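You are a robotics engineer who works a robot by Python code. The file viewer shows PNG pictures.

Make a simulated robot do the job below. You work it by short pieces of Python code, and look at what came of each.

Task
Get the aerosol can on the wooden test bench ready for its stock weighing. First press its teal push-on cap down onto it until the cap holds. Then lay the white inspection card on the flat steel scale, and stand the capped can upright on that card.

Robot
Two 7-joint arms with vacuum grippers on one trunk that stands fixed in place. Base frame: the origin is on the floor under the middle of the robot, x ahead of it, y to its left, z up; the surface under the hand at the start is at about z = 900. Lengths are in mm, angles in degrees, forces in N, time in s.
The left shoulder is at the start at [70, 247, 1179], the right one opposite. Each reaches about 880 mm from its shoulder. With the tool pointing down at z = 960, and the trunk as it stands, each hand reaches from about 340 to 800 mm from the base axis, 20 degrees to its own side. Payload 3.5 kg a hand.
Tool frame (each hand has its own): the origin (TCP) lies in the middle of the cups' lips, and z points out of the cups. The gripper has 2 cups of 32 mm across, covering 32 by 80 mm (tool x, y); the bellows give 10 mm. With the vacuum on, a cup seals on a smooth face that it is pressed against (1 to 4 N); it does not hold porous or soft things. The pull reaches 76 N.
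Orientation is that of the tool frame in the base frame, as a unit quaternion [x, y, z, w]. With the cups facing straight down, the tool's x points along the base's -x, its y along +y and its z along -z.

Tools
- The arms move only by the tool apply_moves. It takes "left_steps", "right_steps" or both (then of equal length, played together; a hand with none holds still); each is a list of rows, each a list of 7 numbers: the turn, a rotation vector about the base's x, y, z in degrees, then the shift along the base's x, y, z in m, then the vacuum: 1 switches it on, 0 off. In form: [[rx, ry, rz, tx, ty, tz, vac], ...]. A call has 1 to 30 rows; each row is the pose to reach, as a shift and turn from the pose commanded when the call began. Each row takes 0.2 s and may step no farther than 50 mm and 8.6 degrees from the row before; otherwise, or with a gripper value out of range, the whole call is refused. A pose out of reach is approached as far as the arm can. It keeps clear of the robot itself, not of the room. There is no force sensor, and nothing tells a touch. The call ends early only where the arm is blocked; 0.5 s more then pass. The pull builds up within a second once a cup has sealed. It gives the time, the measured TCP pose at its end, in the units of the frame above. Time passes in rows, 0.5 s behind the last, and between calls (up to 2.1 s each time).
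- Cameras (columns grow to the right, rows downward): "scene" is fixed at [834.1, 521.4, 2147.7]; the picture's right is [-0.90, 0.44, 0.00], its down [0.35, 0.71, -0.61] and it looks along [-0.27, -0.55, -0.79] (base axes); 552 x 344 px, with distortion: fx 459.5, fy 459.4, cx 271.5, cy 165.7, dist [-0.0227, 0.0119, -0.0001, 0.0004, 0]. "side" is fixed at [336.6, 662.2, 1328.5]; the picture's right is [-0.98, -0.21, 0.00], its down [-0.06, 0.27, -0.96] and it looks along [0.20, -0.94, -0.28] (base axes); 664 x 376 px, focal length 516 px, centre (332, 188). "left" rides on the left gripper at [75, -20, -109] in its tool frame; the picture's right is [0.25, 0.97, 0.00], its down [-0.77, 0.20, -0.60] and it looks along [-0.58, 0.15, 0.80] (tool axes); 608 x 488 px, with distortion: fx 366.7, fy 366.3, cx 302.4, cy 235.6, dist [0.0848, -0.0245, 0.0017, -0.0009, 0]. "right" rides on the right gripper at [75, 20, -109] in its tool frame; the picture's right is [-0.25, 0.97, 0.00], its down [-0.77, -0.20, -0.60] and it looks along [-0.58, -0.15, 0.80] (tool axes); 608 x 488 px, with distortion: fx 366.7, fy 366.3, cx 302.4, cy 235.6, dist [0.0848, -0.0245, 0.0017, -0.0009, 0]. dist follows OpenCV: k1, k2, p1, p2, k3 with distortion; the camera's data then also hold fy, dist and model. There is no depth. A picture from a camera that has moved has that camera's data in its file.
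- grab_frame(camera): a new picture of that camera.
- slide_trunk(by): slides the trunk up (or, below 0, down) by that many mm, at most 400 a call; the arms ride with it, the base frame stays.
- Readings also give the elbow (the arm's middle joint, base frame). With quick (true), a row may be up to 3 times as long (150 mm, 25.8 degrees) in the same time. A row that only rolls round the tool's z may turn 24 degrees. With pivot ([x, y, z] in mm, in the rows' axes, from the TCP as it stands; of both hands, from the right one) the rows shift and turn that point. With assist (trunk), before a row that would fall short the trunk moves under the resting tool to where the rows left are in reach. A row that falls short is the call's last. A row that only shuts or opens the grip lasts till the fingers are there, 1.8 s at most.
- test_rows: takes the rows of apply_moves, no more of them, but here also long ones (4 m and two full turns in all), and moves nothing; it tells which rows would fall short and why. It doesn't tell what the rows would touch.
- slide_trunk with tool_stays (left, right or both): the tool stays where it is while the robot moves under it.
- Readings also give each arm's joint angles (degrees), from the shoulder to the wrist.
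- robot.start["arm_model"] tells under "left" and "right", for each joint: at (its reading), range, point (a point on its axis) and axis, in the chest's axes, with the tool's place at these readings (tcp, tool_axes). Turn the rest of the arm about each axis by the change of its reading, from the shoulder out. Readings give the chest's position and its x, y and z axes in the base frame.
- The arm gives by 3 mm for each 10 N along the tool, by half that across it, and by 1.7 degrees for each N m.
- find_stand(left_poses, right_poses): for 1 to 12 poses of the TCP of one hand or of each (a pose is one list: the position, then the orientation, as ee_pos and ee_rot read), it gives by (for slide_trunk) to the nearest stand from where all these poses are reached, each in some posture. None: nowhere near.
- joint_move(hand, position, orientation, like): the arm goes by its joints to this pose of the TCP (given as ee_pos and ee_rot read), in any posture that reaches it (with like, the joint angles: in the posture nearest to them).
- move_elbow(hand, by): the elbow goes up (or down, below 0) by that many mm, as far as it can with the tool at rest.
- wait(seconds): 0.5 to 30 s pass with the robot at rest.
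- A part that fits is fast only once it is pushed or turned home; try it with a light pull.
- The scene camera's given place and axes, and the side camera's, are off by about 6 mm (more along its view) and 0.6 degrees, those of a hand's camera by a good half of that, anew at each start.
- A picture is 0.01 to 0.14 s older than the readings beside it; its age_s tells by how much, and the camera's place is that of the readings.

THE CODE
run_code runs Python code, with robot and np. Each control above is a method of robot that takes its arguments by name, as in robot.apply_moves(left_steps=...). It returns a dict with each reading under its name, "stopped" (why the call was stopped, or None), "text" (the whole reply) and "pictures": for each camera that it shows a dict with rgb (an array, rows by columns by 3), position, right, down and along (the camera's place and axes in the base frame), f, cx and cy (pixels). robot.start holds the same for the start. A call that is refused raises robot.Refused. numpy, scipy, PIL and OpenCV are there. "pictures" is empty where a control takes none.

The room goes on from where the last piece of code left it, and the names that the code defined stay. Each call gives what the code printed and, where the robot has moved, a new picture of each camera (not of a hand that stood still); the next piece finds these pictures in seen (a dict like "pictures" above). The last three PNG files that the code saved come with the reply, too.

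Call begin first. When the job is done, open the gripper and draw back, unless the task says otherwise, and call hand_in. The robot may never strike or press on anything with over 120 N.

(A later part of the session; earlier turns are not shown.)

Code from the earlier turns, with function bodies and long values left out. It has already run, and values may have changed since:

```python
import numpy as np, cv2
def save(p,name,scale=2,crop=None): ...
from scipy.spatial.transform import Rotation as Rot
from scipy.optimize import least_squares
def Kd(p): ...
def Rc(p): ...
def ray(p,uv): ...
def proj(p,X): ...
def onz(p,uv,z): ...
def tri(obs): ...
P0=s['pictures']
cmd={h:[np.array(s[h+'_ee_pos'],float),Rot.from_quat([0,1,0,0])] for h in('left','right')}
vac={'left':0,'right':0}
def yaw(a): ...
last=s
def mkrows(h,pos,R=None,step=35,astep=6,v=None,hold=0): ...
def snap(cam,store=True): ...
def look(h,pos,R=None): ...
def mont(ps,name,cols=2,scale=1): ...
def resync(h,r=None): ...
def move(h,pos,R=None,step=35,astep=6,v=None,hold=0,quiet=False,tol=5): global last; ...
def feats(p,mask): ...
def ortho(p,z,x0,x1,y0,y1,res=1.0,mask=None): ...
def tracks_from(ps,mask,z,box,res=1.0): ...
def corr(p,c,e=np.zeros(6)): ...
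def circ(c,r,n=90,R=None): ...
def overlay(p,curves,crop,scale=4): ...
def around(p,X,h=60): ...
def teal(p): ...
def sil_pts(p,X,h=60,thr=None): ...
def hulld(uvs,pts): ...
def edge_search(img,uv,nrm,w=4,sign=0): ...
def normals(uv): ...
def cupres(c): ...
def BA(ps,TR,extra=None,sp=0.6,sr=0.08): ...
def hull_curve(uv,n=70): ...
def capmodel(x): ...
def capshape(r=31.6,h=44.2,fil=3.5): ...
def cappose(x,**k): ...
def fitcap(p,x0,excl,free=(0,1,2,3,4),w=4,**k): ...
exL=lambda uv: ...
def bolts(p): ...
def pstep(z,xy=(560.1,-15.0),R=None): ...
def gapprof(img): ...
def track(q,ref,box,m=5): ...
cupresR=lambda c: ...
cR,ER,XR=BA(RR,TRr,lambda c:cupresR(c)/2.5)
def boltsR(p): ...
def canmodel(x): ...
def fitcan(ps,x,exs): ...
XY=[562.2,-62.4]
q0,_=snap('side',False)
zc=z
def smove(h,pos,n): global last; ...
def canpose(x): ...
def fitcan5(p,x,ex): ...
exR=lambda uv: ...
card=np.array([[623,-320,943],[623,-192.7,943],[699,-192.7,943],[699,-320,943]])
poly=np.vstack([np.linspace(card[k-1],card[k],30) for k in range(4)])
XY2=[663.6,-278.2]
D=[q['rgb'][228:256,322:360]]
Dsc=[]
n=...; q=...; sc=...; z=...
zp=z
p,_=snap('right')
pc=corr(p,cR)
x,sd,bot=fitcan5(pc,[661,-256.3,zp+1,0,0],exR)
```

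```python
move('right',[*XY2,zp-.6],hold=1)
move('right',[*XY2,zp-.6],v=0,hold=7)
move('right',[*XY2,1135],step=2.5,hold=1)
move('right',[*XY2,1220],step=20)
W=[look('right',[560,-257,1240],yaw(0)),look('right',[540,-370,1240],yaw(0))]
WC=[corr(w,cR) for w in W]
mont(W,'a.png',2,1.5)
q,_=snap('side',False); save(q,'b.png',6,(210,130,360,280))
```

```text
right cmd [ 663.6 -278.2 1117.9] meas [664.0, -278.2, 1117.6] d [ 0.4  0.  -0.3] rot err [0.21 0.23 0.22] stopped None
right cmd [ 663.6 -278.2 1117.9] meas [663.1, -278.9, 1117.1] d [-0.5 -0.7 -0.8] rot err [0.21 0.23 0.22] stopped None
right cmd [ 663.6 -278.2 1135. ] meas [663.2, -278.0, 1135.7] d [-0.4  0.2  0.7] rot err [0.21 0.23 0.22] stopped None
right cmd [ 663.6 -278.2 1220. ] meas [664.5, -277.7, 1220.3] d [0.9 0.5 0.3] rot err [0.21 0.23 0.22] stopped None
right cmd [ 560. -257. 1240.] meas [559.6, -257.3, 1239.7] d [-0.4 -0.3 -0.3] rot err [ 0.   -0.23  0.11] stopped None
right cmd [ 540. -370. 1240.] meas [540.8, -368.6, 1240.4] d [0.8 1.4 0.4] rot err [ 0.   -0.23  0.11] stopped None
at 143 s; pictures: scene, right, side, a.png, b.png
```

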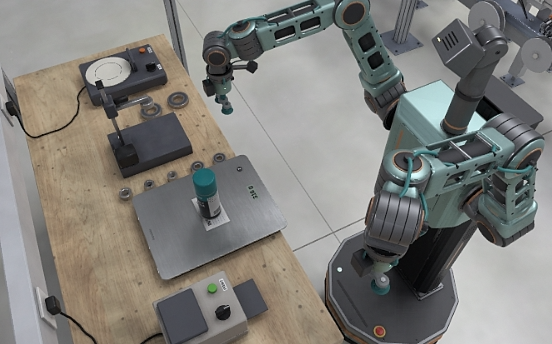

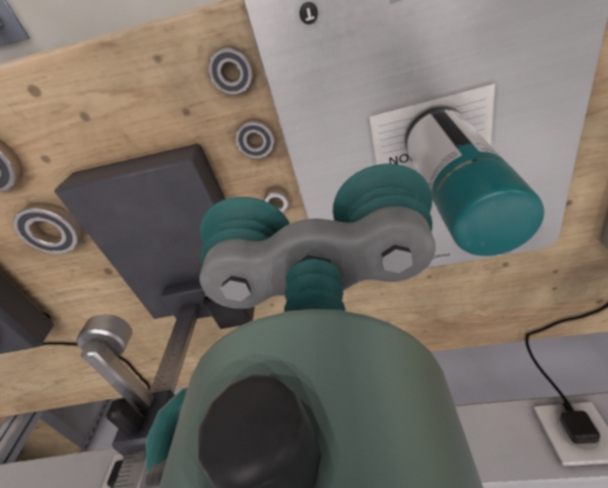

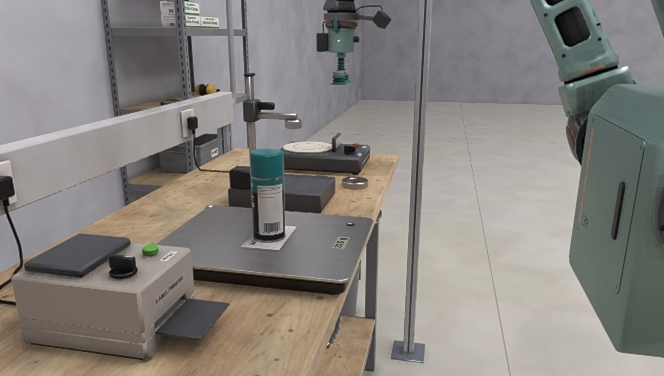

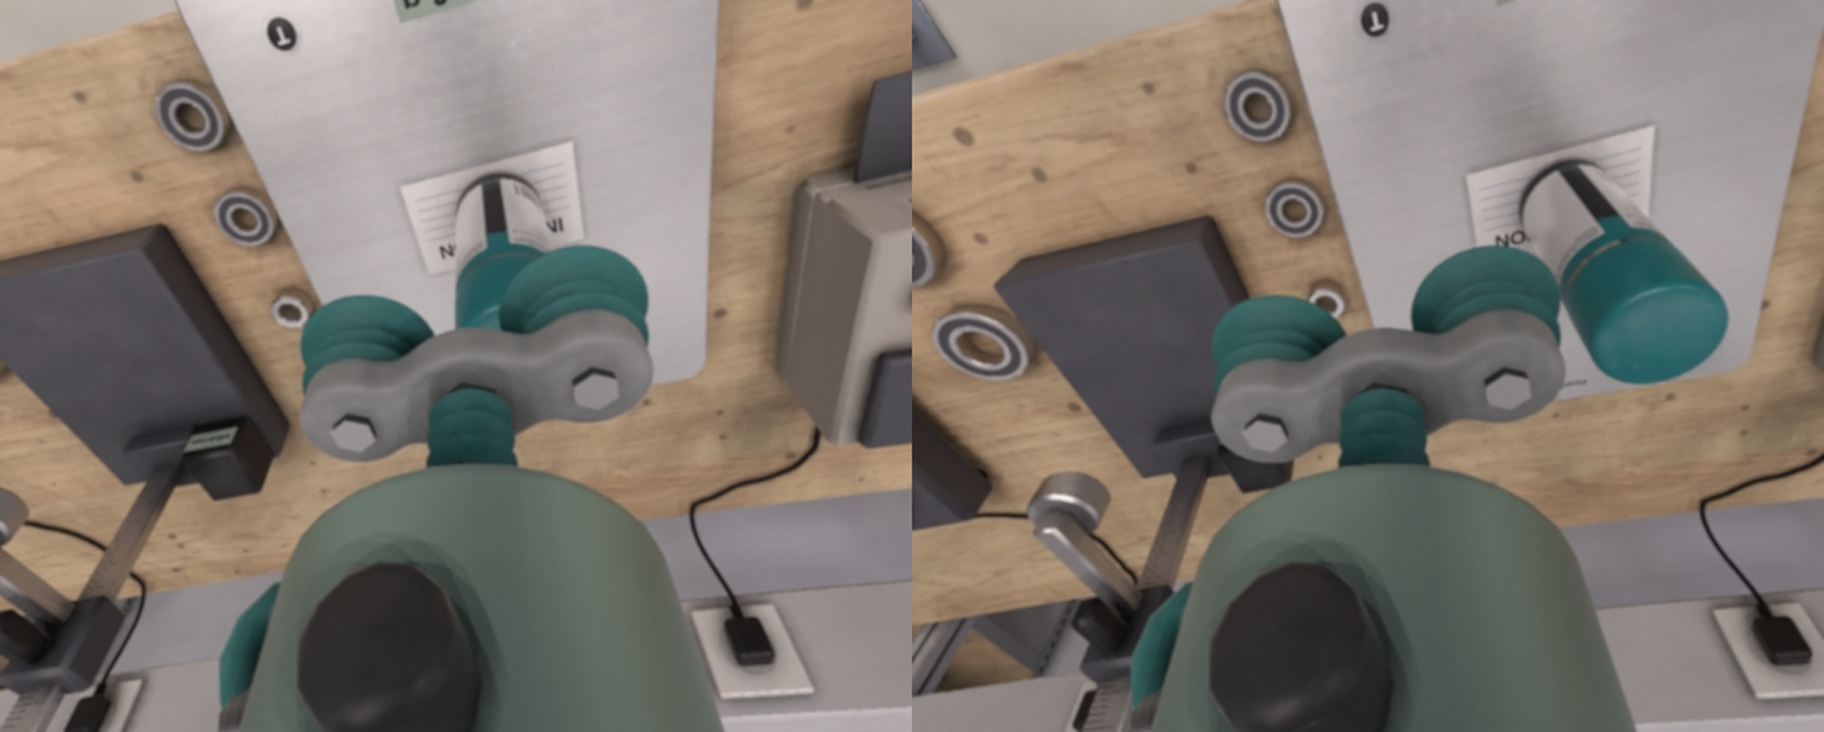

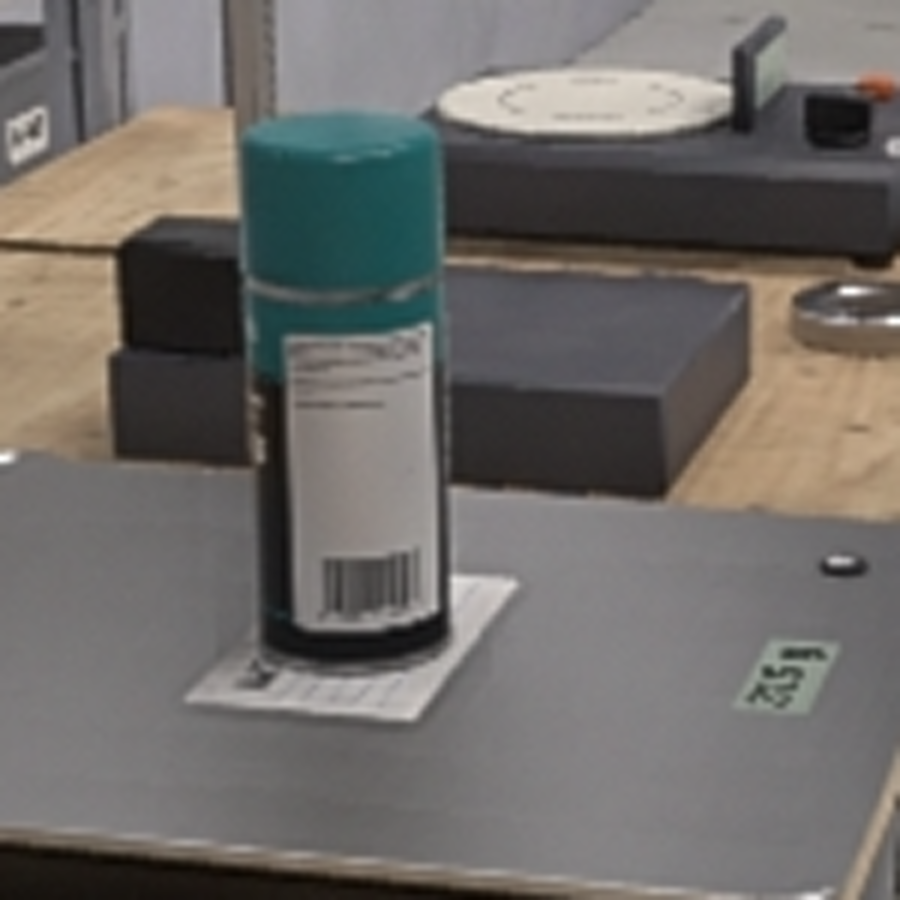

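```python
w=look('right',[480,-400,1250],yaw(0)); robot.wait(seconds=3)
w2,_=snap('right'); sc,_=snap('scene',False); q2,_=snap('side',False)
print('drift',track(q2,q,(250,150,290,240)))
x,sd=fitcan([WC[1],corr(w2,cR)],[662,-256.5,1117],[lambda uv:(uv[:,0]<440)&(uv[:,1]>160),lambda uv:(uv[:,0]<445)&(uv[:,1]>160)]); print('can',x,sd)
print('card near corners',[onz(WC[1],uv,943)[:2] for uv in((369,116),(495,84))])
save(np.rot90(w2['rgb'],2),'a.png',2)
mont([P0['scene']['rgb'][20:344,0:340],sc['rgb'][20:344,0:340]],'b.png',2,2.5)
print(vac)
```

```text
right cmd [ 480. -400. 1250.] meas [479.7, -401.3, 1249.7] d [-0.3 -1.3 -0.3] rot err [ 0.   -0.34  0.11] stopped None
drift [0. 0.]
can [ 661.08 -253.9  1118.65] 0.6723370624851216
card near corners [array([ 622.37, -319.99]), array([ 622.84, -192.11])]
{'left': 0, 'right': 0}
at 147 s; pictures: scene, right, side, a.png, b.png
```

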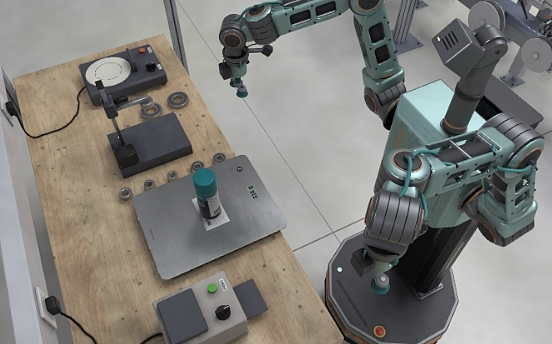

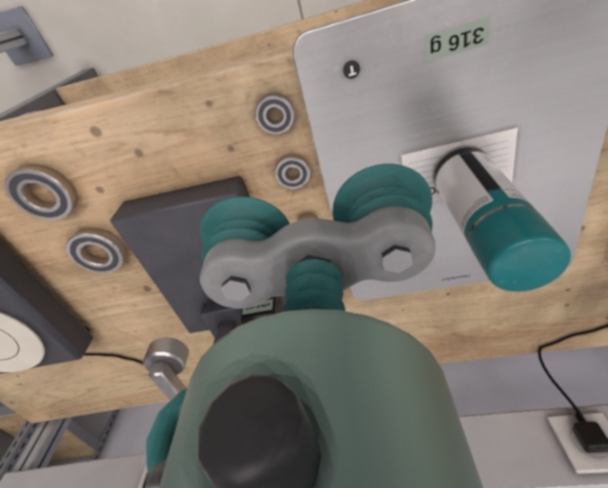

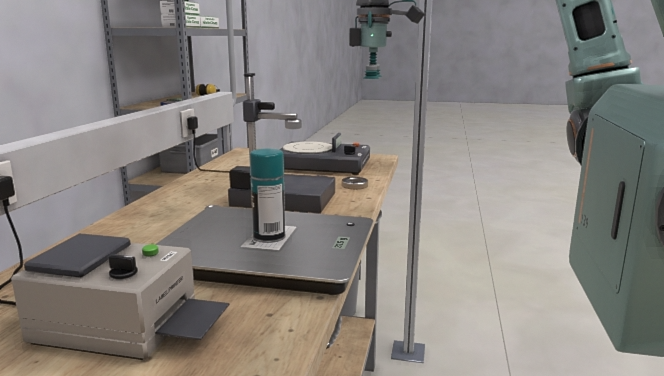

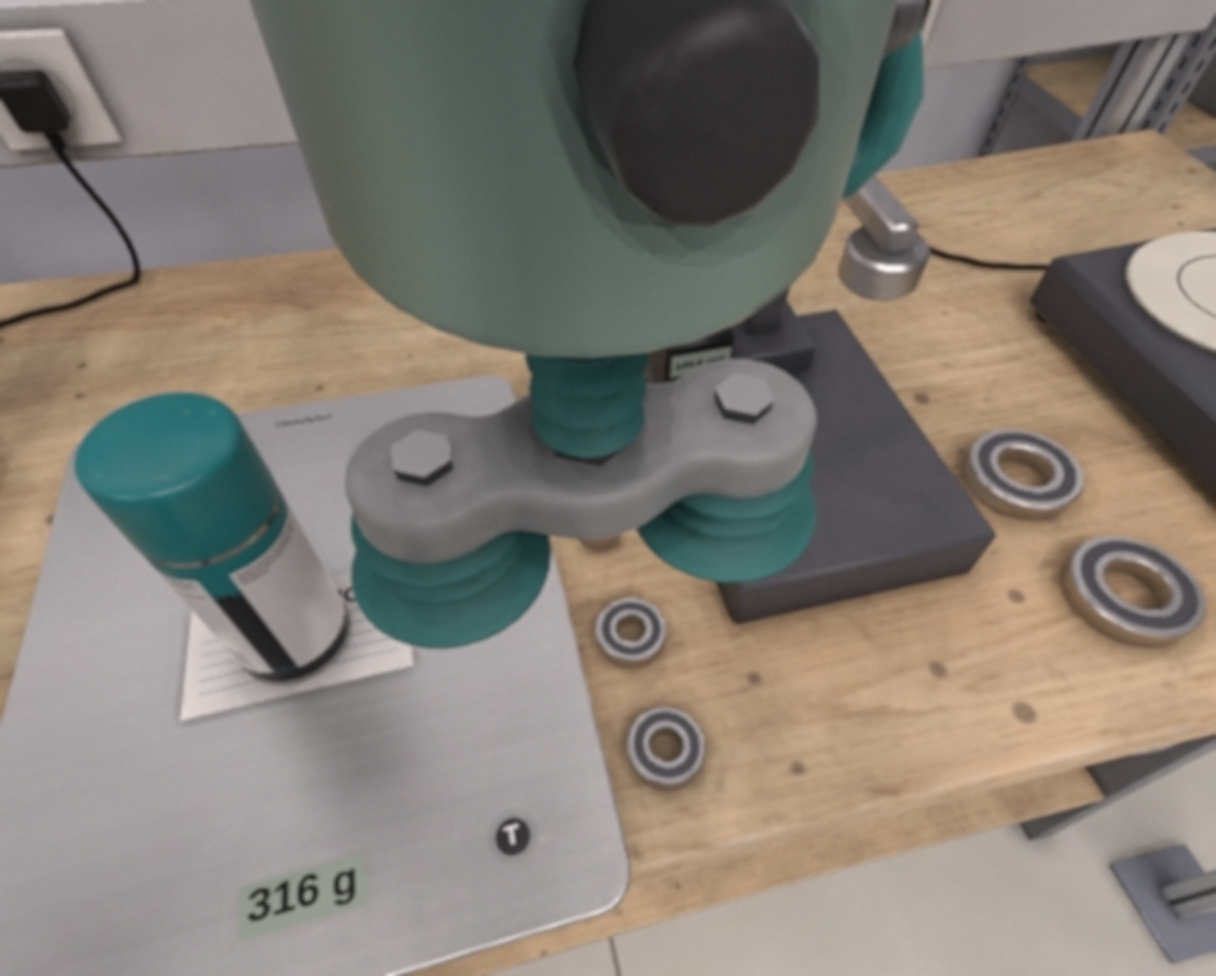

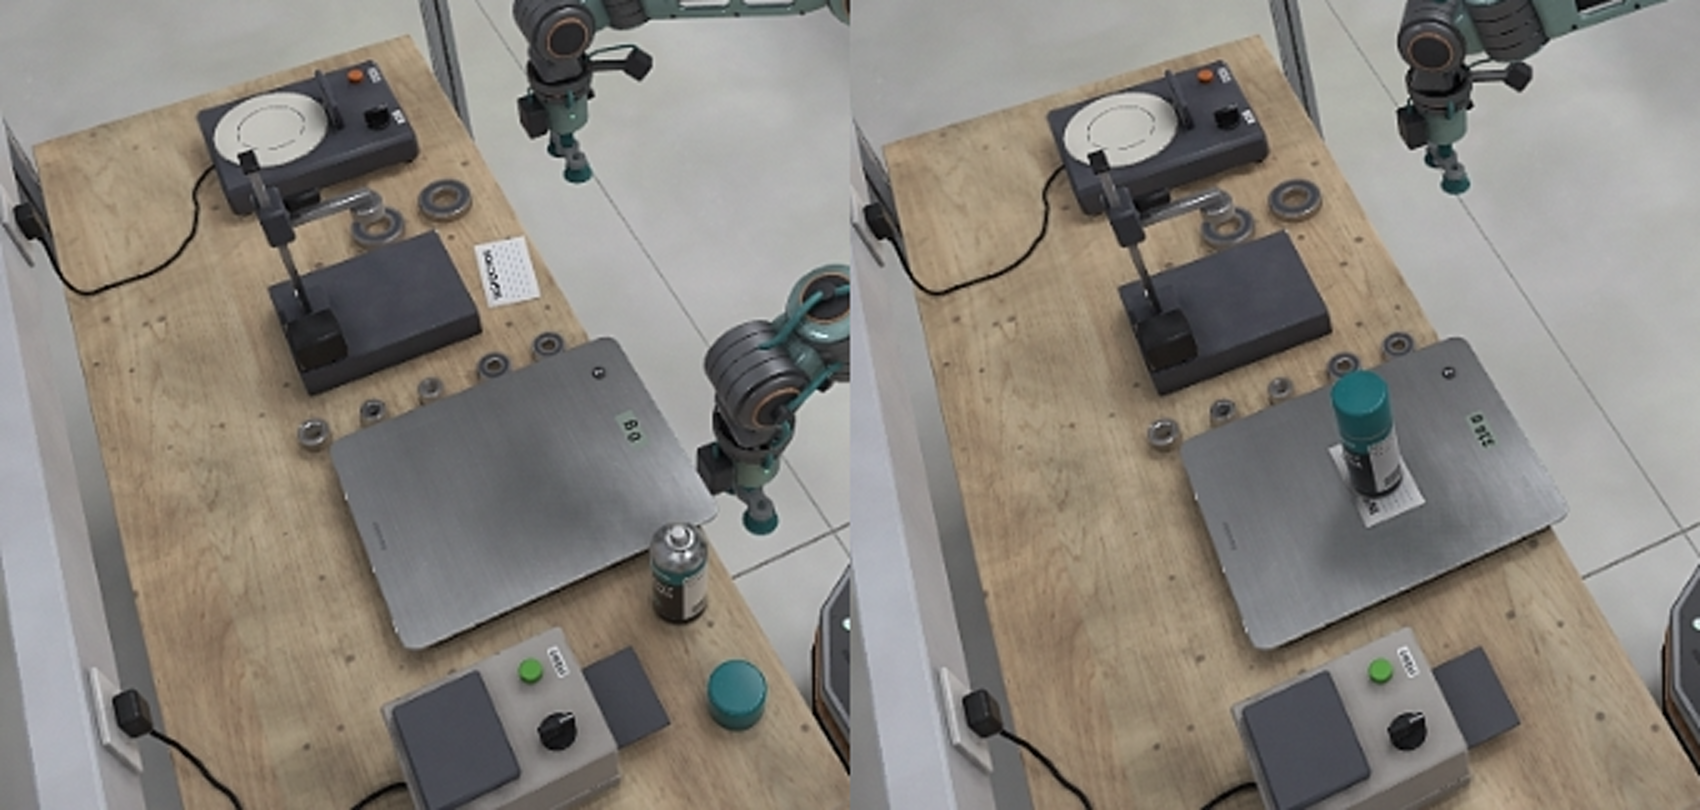

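Request:
hand_in()

```text
Handed in.
```

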